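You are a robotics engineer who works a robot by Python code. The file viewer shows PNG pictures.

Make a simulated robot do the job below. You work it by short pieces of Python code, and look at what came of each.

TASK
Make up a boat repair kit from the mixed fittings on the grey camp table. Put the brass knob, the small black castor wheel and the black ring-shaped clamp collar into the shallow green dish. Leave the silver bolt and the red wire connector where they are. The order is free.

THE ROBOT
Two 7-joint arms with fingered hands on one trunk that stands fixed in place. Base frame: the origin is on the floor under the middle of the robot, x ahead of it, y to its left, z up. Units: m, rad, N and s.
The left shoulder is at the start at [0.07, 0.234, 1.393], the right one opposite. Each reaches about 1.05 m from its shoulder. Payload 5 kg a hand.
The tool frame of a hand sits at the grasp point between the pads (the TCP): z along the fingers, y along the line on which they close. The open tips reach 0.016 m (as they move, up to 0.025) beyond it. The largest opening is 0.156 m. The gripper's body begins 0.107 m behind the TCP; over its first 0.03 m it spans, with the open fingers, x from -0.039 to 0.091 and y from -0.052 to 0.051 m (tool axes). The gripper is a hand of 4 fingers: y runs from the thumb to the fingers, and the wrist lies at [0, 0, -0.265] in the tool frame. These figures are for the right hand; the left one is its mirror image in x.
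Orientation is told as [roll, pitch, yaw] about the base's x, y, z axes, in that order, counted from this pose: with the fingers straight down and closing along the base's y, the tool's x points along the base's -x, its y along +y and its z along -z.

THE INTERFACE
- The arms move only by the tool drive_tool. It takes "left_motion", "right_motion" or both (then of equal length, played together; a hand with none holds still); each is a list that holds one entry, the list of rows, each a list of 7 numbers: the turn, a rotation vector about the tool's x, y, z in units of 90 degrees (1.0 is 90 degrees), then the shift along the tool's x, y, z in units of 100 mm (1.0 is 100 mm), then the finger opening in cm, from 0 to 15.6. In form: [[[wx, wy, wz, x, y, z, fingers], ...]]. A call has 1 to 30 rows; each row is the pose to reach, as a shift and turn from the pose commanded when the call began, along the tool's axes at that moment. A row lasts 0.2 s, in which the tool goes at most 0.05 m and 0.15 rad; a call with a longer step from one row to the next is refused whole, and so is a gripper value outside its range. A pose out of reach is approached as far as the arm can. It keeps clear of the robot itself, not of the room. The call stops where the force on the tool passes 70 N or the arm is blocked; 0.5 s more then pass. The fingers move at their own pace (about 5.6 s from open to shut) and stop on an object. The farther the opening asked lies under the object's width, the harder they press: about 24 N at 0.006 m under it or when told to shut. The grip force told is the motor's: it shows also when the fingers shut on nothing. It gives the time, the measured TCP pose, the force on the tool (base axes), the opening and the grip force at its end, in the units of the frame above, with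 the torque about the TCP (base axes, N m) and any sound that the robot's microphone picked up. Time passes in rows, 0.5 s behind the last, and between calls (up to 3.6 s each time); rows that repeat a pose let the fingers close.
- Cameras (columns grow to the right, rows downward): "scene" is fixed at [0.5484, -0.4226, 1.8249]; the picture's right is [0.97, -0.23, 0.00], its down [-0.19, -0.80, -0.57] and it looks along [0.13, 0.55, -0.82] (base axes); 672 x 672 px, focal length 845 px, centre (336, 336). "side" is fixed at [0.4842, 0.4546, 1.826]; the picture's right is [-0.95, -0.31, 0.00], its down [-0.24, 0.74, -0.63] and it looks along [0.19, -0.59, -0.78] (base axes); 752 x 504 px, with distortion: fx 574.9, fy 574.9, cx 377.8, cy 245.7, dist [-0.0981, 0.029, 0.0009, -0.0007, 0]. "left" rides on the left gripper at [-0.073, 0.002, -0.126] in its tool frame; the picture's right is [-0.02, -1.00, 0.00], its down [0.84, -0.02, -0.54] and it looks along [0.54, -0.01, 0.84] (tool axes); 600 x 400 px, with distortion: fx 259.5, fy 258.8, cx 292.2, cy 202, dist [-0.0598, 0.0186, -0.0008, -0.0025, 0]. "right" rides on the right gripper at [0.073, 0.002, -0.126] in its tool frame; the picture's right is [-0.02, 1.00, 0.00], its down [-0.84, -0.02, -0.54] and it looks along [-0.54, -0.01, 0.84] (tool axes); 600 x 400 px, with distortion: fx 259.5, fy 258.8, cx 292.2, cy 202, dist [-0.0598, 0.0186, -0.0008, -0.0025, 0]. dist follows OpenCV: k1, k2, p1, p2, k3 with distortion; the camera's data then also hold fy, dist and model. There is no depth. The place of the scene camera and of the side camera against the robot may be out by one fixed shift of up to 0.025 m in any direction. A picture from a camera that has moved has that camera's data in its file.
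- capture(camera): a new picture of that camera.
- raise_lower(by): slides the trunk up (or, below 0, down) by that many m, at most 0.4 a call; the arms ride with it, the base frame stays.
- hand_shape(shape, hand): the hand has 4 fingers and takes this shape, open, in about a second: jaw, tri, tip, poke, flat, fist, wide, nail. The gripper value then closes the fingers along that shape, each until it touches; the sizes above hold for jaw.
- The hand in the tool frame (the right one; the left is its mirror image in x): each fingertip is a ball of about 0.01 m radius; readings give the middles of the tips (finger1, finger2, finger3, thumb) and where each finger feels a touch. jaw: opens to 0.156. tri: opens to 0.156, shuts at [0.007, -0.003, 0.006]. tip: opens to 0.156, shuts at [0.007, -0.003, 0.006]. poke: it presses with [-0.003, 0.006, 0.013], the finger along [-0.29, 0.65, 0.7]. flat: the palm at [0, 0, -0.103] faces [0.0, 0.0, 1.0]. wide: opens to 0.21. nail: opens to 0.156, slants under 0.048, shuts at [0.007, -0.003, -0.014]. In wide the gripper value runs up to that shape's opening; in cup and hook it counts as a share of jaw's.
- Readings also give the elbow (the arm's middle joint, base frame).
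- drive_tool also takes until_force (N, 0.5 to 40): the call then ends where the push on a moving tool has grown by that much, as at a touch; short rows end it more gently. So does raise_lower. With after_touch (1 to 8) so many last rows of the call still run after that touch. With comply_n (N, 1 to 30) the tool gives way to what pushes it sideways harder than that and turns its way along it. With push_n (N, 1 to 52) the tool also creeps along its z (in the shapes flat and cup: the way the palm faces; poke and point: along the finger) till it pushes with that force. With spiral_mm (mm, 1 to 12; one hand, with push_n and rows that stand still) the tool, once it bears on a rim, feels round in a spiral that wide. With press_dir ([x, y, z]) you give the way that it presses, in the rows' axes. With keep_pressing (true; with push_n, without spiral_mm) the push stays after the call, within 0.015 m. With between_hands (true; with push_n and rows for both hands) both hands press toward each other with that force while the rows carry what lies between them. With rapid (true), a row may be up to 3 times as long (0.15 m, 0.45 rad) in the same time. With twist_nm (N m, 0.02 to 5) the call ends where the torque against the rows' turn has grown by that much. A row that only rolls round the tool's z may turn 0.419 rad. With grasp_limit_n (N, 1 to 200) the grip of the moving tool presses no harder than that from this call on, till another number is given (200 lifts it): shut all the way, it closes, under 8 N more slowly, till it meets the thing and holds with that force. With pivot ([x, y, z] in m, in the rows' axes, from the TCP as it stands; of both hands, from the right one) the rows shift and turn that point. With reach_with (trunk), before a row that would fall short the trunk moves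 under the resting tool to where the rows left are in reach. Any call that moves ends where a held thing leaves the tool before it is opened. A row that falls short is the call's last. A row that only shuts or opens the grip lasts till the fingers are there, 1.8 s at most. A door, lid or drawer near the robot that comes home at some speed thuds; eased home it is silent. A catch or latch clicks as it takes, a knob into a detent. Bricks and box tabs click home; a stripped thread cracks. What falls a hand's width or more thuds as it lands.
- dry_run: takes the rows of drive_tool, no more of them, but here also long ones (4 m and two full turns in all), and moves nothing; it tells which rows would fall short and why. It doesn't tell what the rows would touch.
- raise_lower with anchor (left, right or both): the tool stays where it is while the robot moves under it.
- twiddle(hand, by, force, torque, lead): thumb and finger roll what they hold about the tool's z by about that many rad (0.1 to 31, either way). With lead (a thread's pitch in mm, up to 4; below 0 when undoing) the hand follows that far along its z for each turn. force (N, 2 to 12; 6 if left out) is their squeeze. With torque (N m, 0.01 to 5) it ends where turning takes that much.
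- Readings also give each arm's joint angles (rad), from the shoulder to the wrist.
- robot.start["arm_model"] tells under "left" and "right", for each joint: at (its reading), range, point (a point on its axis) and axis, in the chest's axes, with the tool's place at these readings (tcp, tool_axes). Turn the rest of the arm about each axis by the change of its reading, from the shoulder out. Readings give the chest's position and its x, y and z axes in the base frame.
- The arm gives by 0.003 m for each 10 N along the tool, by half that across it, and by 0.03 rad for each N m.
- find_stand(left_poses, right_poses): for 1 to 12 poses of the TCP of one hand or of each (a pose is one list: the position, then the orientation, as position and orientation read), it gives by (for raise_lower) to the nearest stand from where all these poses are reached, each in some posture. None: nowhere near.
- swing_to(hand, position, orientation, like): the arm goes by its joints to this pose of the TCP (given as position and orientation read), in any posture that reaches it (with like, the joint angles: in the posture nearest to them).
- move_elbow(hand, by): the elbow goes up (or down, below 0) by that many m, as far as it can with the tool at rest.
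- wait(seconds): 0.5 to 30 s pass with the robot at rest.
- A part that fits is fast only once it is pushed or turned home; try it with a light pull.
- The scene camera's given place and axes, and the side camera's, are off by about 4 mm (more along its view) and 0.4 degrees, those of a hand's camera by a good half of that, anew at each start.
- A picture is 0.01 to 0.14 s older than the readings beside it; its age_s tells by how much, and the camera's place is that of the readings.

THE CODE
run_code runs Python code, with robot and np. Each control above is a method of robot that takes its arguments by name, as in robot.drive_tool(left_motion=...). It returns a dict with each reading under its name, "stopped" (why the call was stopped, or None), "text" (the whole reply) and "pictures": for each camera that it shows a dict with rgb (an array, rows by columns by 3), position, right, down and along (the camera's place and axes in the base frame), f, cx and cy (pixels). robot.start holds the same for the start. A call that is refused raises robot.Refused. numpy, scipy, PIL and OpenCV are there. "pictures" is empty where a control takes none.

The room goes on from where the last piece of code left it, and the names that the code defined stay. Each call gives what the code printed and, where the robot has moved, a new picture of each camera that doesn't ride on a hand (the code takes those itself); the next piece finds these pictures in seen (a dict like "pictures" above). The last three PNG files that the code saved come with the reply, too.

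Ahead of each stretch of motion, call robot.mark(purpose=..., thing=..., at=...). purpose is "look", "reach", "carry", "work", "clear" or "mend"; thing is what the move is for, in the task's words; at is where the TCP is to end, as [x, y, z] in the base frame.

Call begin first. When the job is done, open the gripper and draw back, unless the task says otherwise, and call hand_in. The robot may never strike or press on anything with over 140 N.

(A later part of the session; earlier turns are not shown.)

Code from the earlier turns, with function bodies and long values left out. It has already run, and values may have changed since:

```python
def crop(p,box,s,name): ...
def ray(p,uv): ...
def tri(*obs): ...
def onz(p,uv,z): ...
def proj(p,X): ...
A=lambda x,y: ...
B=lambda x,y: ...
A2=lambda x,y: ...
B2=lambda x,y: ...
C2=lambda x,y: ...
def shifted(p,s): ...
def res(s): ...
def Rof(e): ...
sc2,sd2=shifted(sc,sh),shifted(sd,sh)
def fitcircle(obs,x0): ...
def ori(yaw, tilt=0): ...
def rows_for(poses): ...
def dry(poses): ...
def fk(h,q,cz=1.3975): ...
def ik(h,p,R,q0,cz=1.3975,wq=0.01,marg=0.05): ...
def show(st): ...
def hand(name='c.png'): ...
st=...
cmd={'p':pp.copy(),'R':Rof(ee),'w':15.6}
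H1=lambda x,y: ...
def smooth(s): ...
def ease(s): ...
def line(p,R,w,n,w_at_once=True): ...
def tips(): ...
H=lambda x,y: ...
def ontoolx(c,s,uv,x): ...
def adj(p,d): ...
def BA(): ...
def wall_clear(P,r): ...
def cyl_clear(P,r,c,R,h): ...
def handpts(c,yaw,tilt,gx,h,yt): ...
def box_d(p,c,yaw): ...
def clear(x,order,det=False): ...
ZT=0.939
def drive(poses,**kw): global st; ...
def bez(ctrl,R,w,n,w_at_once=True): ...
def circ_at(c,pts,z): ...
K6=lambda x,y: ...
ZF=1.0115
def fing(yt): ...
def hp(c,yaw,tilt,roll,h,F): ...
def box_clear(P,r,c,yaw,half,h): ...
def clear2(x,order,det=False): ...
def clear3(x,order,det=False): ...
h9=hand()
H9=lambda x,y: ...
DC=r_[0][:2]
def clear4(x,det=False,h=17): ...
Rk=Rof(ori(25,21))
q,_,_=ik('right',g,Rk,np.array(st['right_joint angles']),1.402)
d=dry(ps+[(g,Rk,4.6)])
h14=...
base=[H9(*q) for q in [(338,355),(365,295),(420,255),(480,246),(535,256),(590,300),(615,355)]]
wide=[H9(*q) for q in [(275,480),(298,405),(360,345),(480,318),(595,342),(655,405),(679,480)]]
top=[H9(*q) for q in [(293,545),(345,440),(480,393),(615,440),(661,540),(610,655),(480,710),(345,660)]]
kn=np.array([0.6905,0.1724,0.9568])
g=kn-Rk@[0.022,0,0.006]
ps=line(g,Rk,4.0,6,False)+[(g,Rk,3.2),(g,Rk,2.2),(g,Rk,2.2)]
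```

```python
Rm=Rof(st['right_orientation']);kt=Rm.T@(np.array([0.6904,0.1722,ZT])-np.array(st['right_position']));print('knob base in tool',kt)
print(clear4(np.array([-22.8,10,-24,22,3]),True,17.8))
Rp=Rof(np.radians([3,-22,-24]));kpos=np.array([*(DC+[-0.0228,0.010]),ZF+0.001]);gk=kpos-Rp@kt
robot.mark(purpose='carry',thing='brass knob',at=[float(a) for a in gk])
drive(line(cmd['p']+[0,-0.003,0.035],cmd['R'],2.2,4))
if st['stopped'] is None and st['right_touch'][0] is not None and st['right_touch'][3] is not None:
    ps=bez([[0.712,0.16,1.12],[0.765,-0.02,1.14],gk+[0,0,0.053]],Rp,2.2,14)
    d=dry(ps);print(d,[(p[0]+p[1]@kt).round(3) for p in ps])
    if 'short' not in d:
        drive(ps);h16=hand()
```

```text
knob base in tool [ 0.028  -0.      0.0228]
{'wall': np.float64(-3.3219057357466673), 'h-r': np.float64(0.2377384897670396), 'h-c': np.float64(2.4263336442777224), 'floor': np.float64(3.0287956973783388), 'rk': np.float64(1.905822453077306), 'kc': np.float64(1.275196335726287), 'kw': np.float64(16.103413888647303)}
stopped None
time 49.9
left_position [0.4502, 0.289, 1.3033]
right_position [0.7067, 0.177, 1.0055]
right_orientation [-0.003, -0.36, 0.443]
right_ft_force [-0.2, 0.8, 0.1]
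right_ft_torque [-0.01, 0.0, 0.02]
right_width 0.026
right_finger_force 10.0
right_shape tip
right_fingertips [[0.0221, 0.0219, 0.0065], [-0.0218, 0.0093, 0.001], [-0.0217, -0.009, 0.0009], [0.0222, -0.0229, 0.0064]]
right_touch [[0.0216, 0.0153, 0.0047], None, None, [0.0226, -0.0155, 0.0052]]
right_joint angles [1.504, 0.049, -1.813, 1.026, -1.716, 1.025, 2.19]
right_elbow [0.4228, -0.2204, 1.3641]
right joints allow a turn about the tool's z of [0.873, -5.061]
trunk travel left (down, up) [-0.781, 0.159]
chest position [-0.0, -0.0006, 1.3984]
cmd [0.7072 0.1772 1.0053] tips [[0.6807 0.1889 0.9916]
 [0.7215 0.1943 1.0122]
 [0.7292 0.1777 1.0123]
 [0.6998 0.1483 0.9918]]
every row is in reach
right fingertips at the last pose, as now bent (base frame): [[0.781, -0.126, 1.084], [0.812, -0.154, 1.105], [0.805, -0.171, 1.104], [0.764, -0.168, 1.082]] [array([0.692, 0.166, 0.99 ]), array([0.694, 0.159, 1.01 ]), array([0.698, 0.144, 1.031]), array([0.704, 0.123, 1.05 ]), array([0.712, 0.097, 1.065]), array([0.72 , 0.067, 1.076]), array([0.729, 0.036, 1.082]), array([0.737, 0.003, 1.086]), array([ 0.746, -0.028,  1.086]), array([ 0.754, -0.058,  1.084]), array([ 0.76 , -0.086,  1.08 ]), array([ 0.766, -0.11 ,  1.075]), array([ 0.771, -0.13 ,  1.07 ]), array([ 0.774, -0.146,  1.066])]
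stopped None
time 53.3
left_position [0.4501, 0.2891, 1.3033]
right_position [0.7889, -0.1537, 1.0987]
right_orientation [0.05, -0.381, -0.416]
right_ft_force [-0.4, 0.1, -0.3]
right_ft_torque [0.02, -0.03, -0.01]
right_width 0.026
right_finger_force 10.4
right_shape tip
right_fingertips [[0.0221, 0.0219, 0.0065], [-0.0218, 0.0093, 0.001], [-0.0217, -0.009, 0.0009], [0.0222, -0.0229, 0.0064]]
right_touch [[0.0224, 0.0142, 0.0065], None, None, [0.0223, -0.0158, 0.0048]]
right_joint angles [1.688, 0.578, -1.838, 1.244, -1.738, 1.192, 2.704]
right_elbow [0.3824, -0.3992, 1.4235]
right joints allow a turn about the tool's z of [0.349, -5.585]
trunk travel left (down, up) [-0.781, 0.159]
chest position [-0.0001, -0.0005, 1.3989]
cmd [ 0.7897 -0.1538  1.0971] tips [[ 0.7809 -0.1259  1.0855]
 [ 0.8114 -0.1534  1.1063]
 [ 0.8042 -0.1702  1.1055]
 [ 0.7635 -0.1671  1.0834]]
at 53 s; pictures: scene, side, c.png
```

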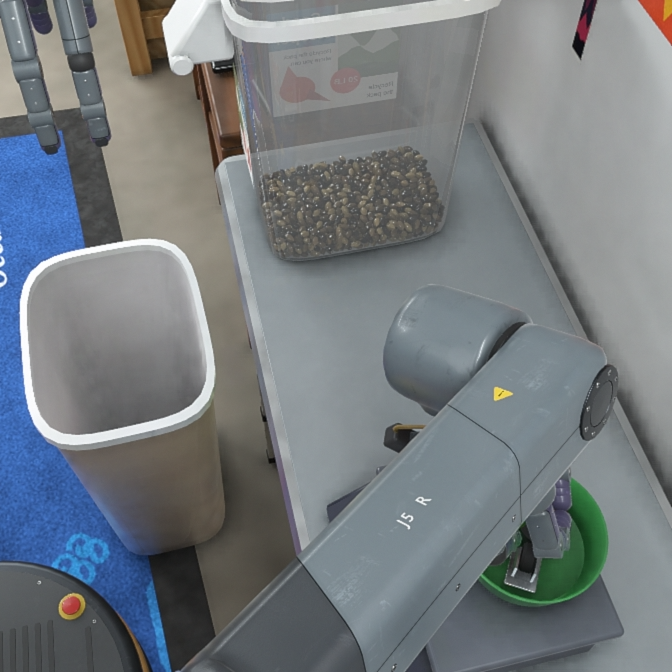

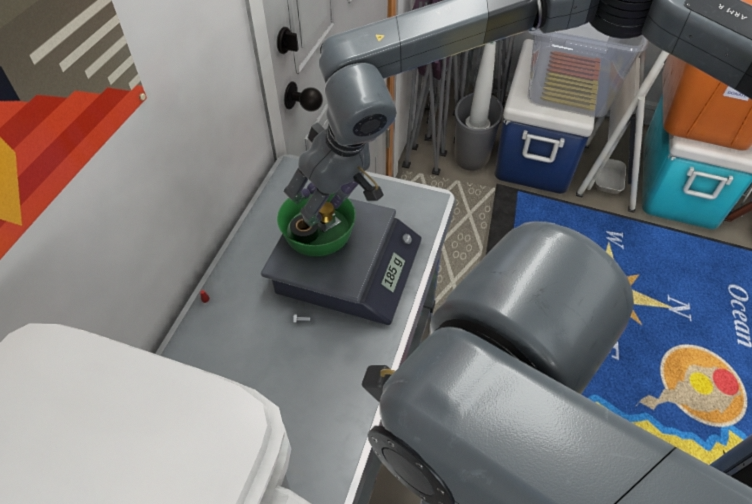

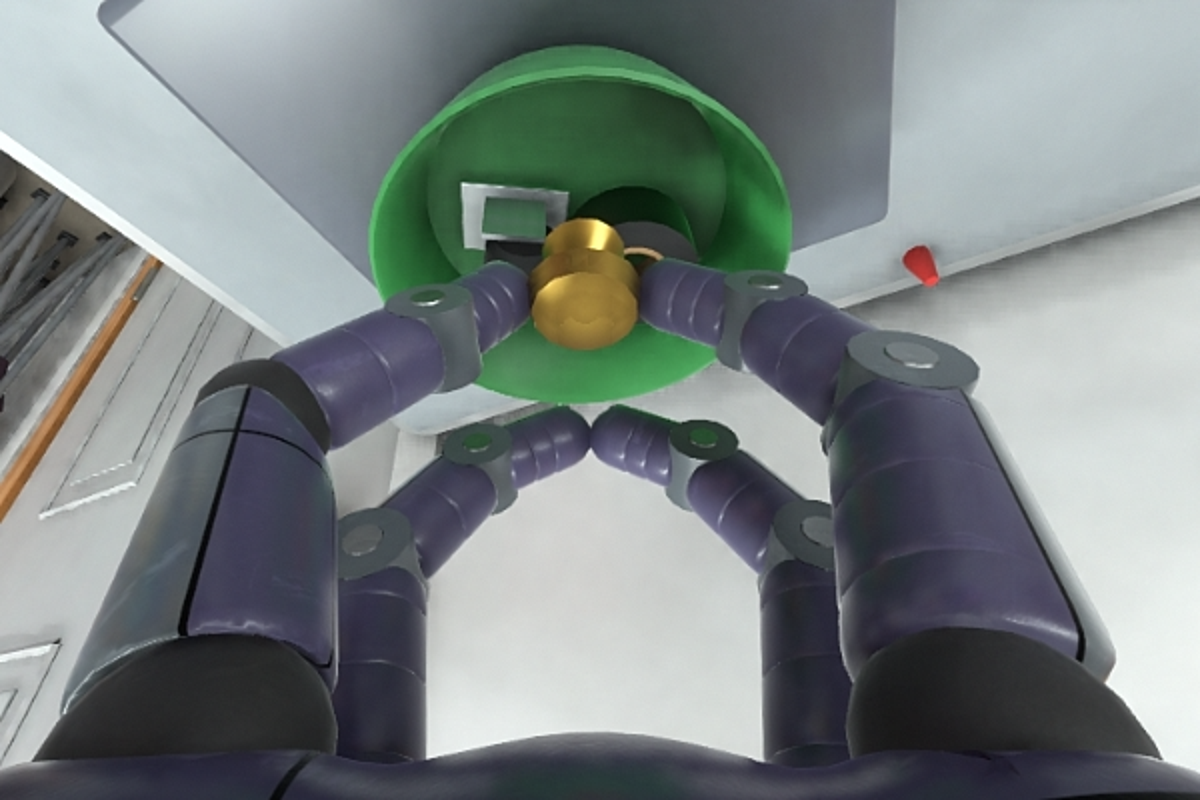

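```python
r_=circ_at(h16,[H(*q) for q in [(369,240),(793,225),(585,66),(440,115),(720,108),(585,403),(490,388),(700,368)]],1.051);print(r_,DC)
print('ring base',circ_at(h16,[H(*q) for q in [(580,208),(600,193),(635,186),(665,194),(685,213)]],1.0115))
print('plate',[onz(h16,H(*q),1.013) for q in [(461,183),(569,192),(464,249)]])
for x in [[-22.8,10,-24,22,3],[-22,9.5,-22,22,3],[-22,10,-20,22,4],[-21.5,10,-20,21,5],[-21.5,10,-20,20,6]]:
    print(x,{k:round(float(v),1) for k,v in clear4(np.array(x),True,18.3).items()})
```

```text
(array([ 0.7978, -0.1547,  0.0698]), array([ 0.0005,  0.0009, -0.    , -0.0002, -0.0006,  0.0005, -0.0004, -0.0007])) [ 0.797  -0.1556]
ring base (array([ 0.8178, -0.1417,  0.0259]), array([-0.0001,  0.0002, -0.    , -0.0001,  0.0001]))
plate [array([ 0.7648, -0.1865,  1.013 ]), array([ 0.7854, -0.153 ,  1.013 ]), array([ 0.7897, -0.2023,  1.013 ])]
[-22.8, 10, -24, 22, 3] {'wall': -3.0, 'h-r': 0.7, 'h-c': 2.5, 'floor': 3.5, 'rk': 1.9, 'kc': 1.3, 'kw': 16.1}
[-22, 9.5, -22, 22, 3] {'wall': -3.0, 'h-r': 0.7, 'h-c': 3.7, 'floor': 3.5, 'rk': 1.1, 'kc': 0.3, 'kw': 17.0}
[-22, 10, -20, 22, 4] {'wall': -3.2, 'h-r': 1.2, 'h-c': 2.9, 'floor': 3.1, 'rk': 1.1, 'kc': 0.7, 'kw': 16.8}
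[-21.5, 10, -20, 21, 5] {'wall': -2.3, 'h-r': 0.9, 'h-c': 2.4, 'floor': 2.7, 'rk': 0.6, 'kc': 0.3, 'kw': 17.3}
[-21.5, 10, -20, 20, 6] {'wall': -1.7, 'h-r': 0.6, 'h-c': 2.3, 'floor': 2.4, 'rk': 0.6, 'kc': 0.3, 'kw': 17.3}
at 53 s; pictures: none, as the robot has not moved
```

```python
DC=np.array([0.7975,-0.155])
cmd['p']=(cmd['p']+np.array(st['right_position']))/2
Rp=Rof(np.radians([5,-20.5,-24]));kpos=np.array([*(DC+[-0.0223,0.010]),ZF+0.001]);gk=kpos-Rp@kt
robot.mark(purpose='carry',thing='brass knob',at=[float(a) for a in gk])
ps=line(gk+[0,0,0.006],Rp,2.2,7)+[(gk+[0,0,z],Rp,2.2) for z in (0.004,0.002,0.0005,-0.001)]
drive(ps,until_force=2.5)
h17=hand()
print(np.array(st['right_position'])+Rof(st['right_orientation'])@kt)
```

```text
stopped stopped in row 11 (right hand): the force on the tool changed by as much as was asked; the commanded pose now lies on the row's line, as far along as the tool got
time 56.8
left_position [0.4501, 0.2889, 1.3033]
right_position [0.7914, -0.1525, 1.0439]
right_orientation [0.083, -0.354, -0.421]
right_ft_force [0.0, 0.7, 0.3]
right_ft_torque [-0.02, 0.02, -0.01]
right_width 0.0262
right_finger_force 9.8
right_shape tip
right_fingertips [[0.0218, 0.0221, 0.0056], [-0.0218, 0.0093, 0.001], [-0.0217, -0.009, 0.0009], [0.0222, -0.0239, 0.0053]]
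right_touch [[0.0221, 0.0151, 0.0047], None, None, [0.022, -0.0171, 0.0052]]
right_joint angles [1.6, 0.574, -1.836, 1.201, -1.744, 1.105, 2.684]
right_elbow [0.384, -0.3998, 1.3951]
right joints allow a turn about the tool's z of [0.349, -5.585]
trunk travel left (down, up) [-0.78, 0.16]
chest position [-0.0001, -0.0007, 1.3989]
stopped in row 11 (right hand) the force on the tool changed by as much as was asked; the commanded pose now lies on the row's line, as far along as the tool got
cmd [ 0.7911 -0.1542  1.0439] tips [[ 0.7831 -0.1241  1.0328]
 [ 0.814  -0.1524  1.0512]
 [ 0.8069 -0.1692  1.0499]
 [ 0.7651 -0.1664  1.0294]]
[ 0.7753 -0.1433  1.0129]
at 57 s; pictures: scene, side, c.png
```

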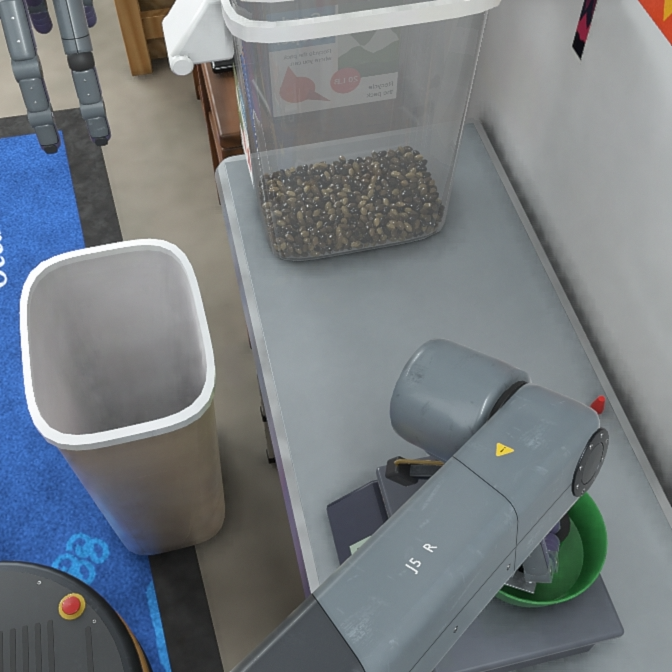

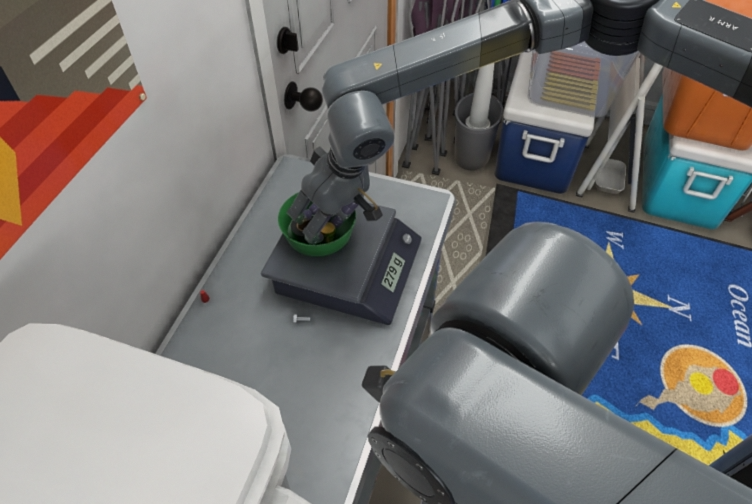

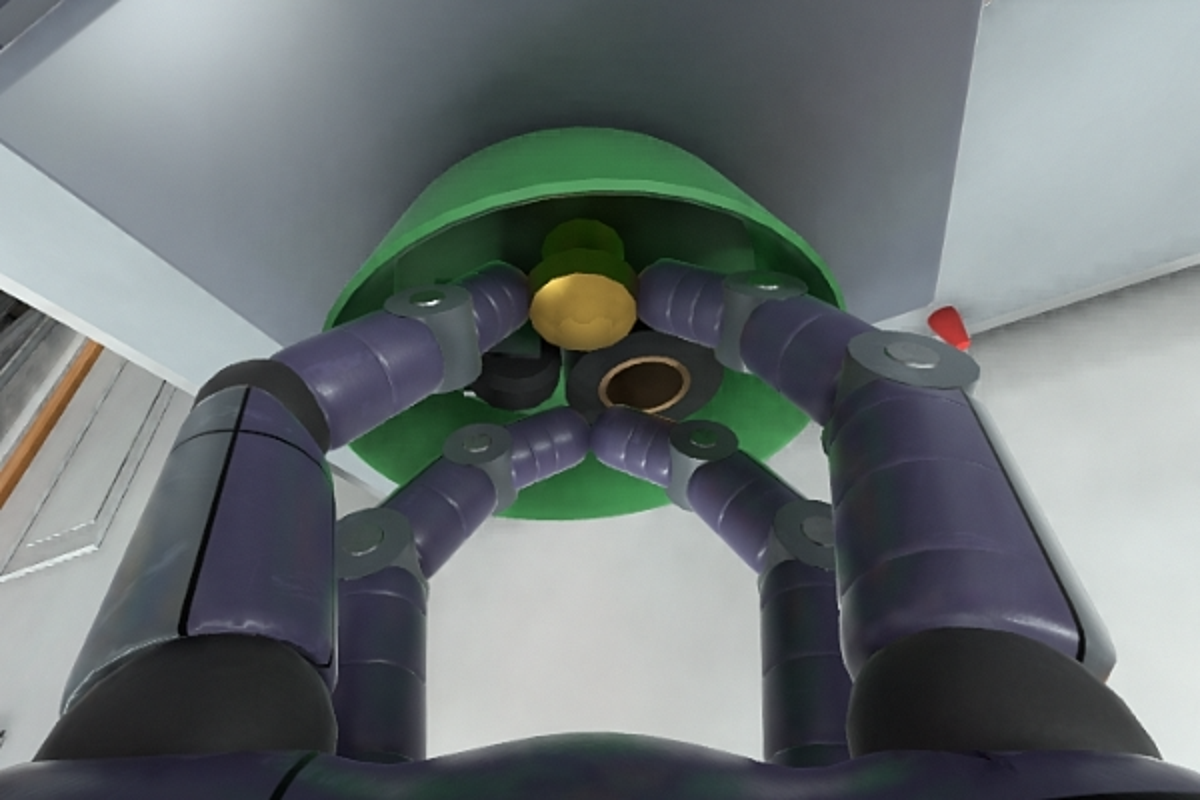

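```python
p0=cmd['p'].copy();R=cmd['R'];U=np.array([np.cos(np.radians(-24)),np.sin(np.radians(-24)),0])
ps=[(p0+[0,0,0.0003],R,3.0),(p0+[0,0,0.001],R,3.4),(p0+U*0.001+[0,0,0.003],R,3.4),(p0+U*0.002+[0,0,0.008],R,3.4),(p0+U*0.002+[0,0,0.017],R,3.8),(p0+U*0.002+[0,0,0.03],R,4.2),(p0+[0,0,0.047],R,4.7)]
save=dict(cmd);cmd.update(p=ps[-1][0],w=4.7)
end=np.array([0.62,-0.12,1.20])
ps2=bez([ps[-1][0]+[0,0,0.06],[0.72,-0.135,1.19],end],Rof(ori(10,10)),9.0,9,False)
cmd.update(save);ps+=ps2
d=dry(ps);print(d)
if 'short' not in d:
    robot.mark(purpose='clear',thing='brass knob',at=[float(a) for a in end])
    drive(ps)
    f=robot.capture(camera='scene')['pictures']['scene'];f2=robot.capture(camera='side')['pictures']['side']
    crop(f,(420,380,640,620),4,'a.png');crop(f2,(180,160,440,350),4,'b.png');h18=hand()
```

```text
every row is in reach
right fingertips at the last pose, as now bent (base frame): [[0.596, -0.102, 1.191], [0.64, -0.108, 1.202], [0.643, -0.125, 1.202], [0.604, -0.147, 1.19]]
stopped None
time 60.9
left_position [0.45, 0.2889, 1.3034]
right_position [0.6204, -0.1206, 1.1993]
right_orientation [-0.005, -0.173, 0.173]
right_ft_force [0.2, 0.2, -0.2]
right_ft_torque [-0.03, -0.01, -0.01]
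right_width 0.0894
right_finger_force 0.0
right_shape tip
right_fingertips [[0.0223, 0.0538, 0.0057], [-0.0218, 0.0549, 0.0062], [-0.0217, -0.0538, 0.0061], [0.0221, -0.0551, 0.0059]]
right_joint angles [1.824, 0.826, -1.73, 1.695, -1.51, 1.447, 2.26]
right_elbow [0.325, -0.4676, 1.4575]
right joints allow a turn about the tool's z of [0.698, -5.236]
trunk travel left (down, up) [-0.78, 0.16]
chest position [-0.0003, -0.0007, 1.3988]
cmd [ 0.62 -0.12  1.2 ] tips [[ 0.5905 -0.0712  1.1896]
 [ 0.6332 -0.0627  1.1967]
 [ 0.6517 -0.1698  1.1973]
 [ 0.6094 -0.1785  1.19  ]]
at 61 s; pictures: scene, side, a.png, b.png, c.png
```

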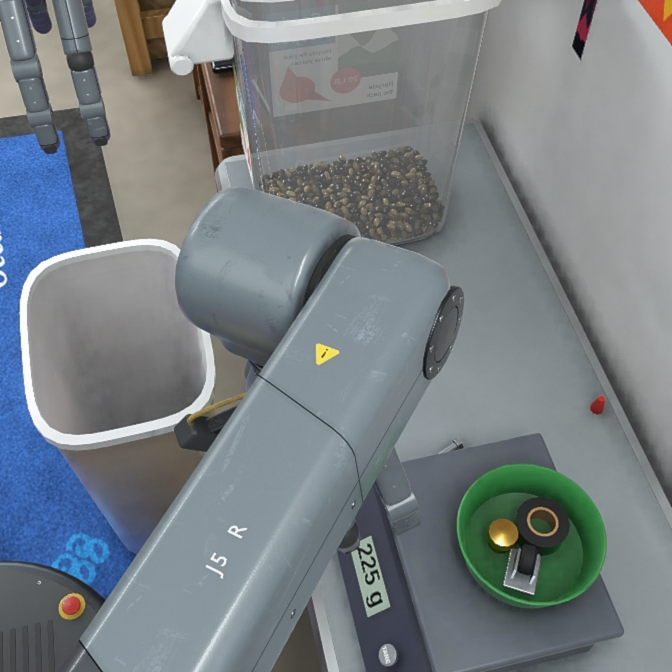

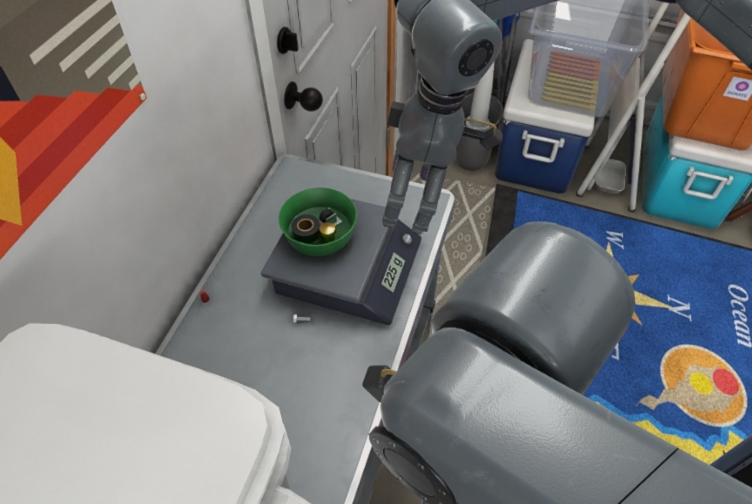

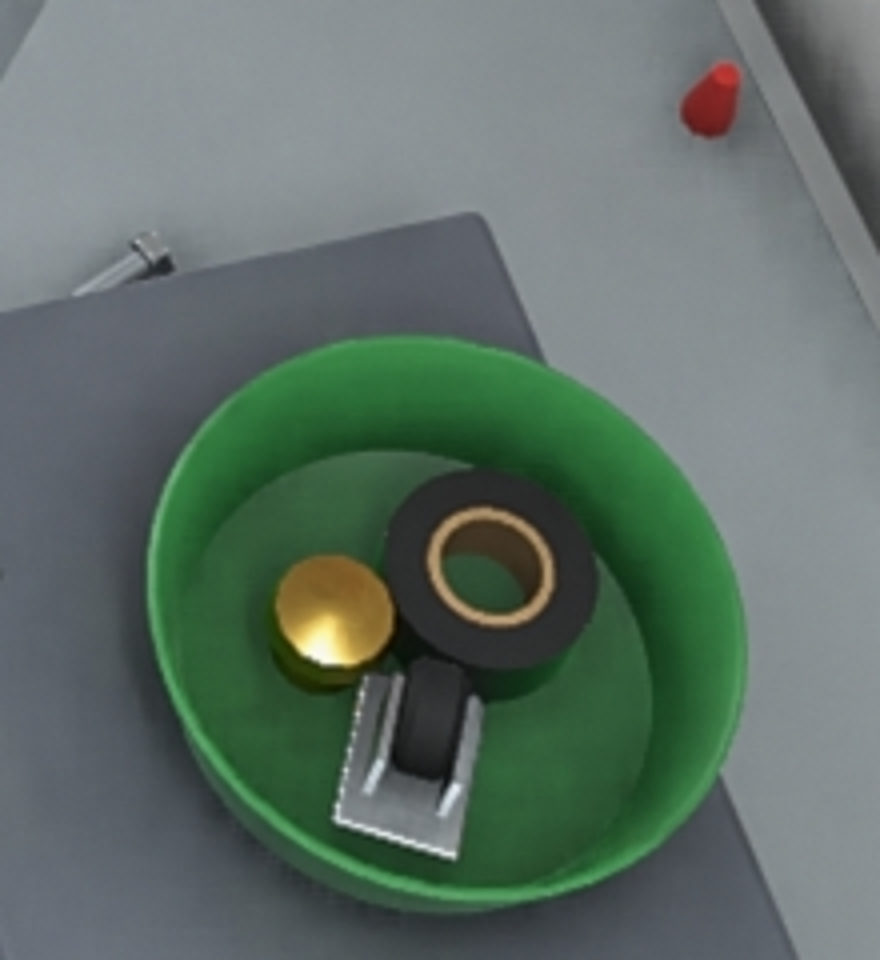

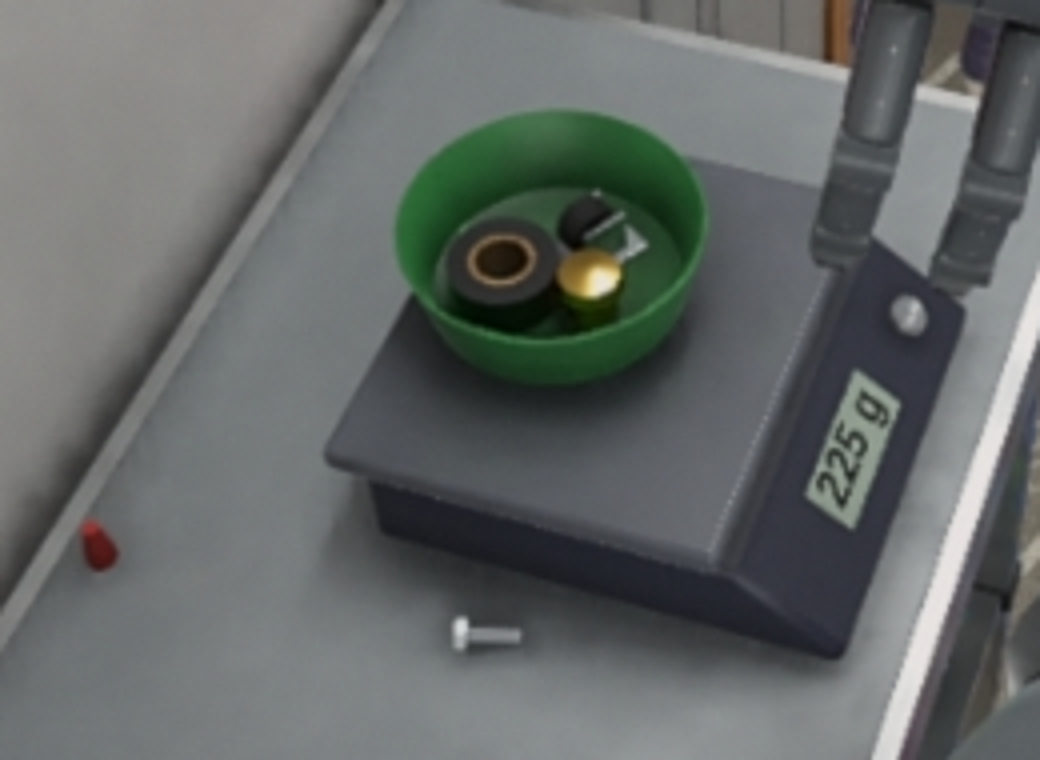

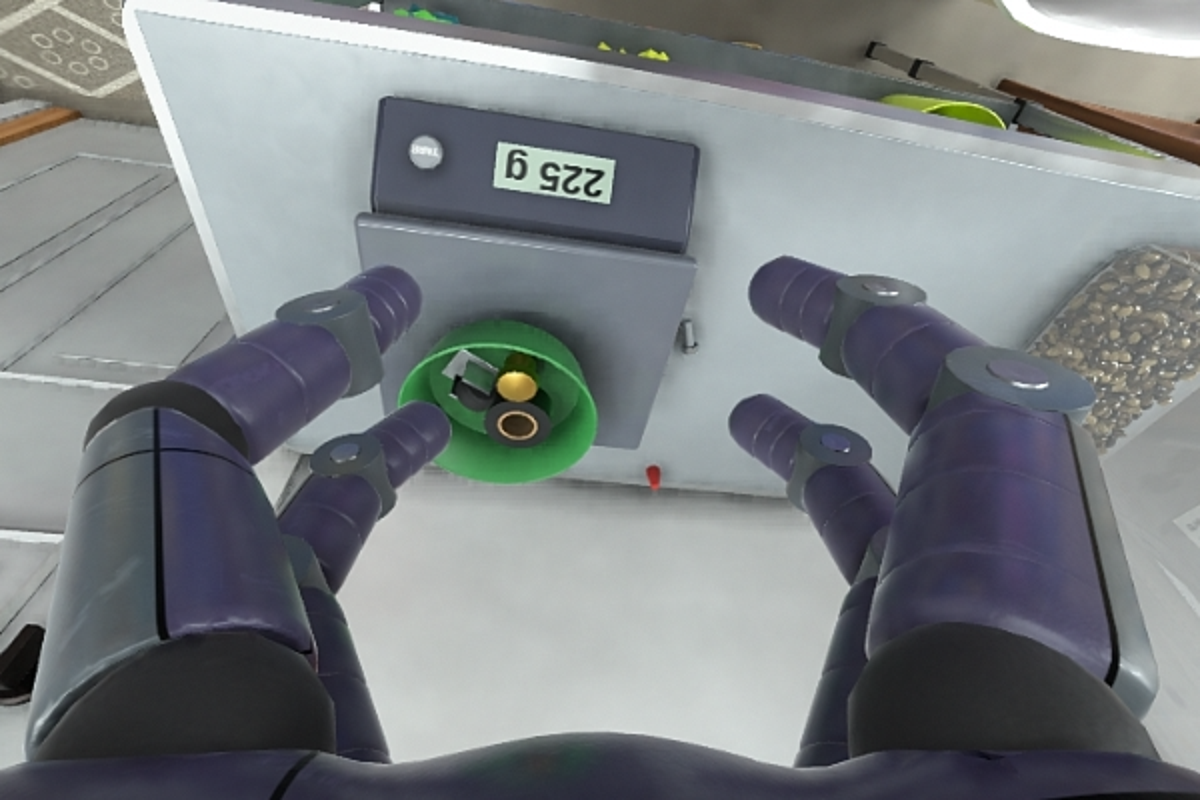

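Request:
hand_in()

```text
Handed in.
```

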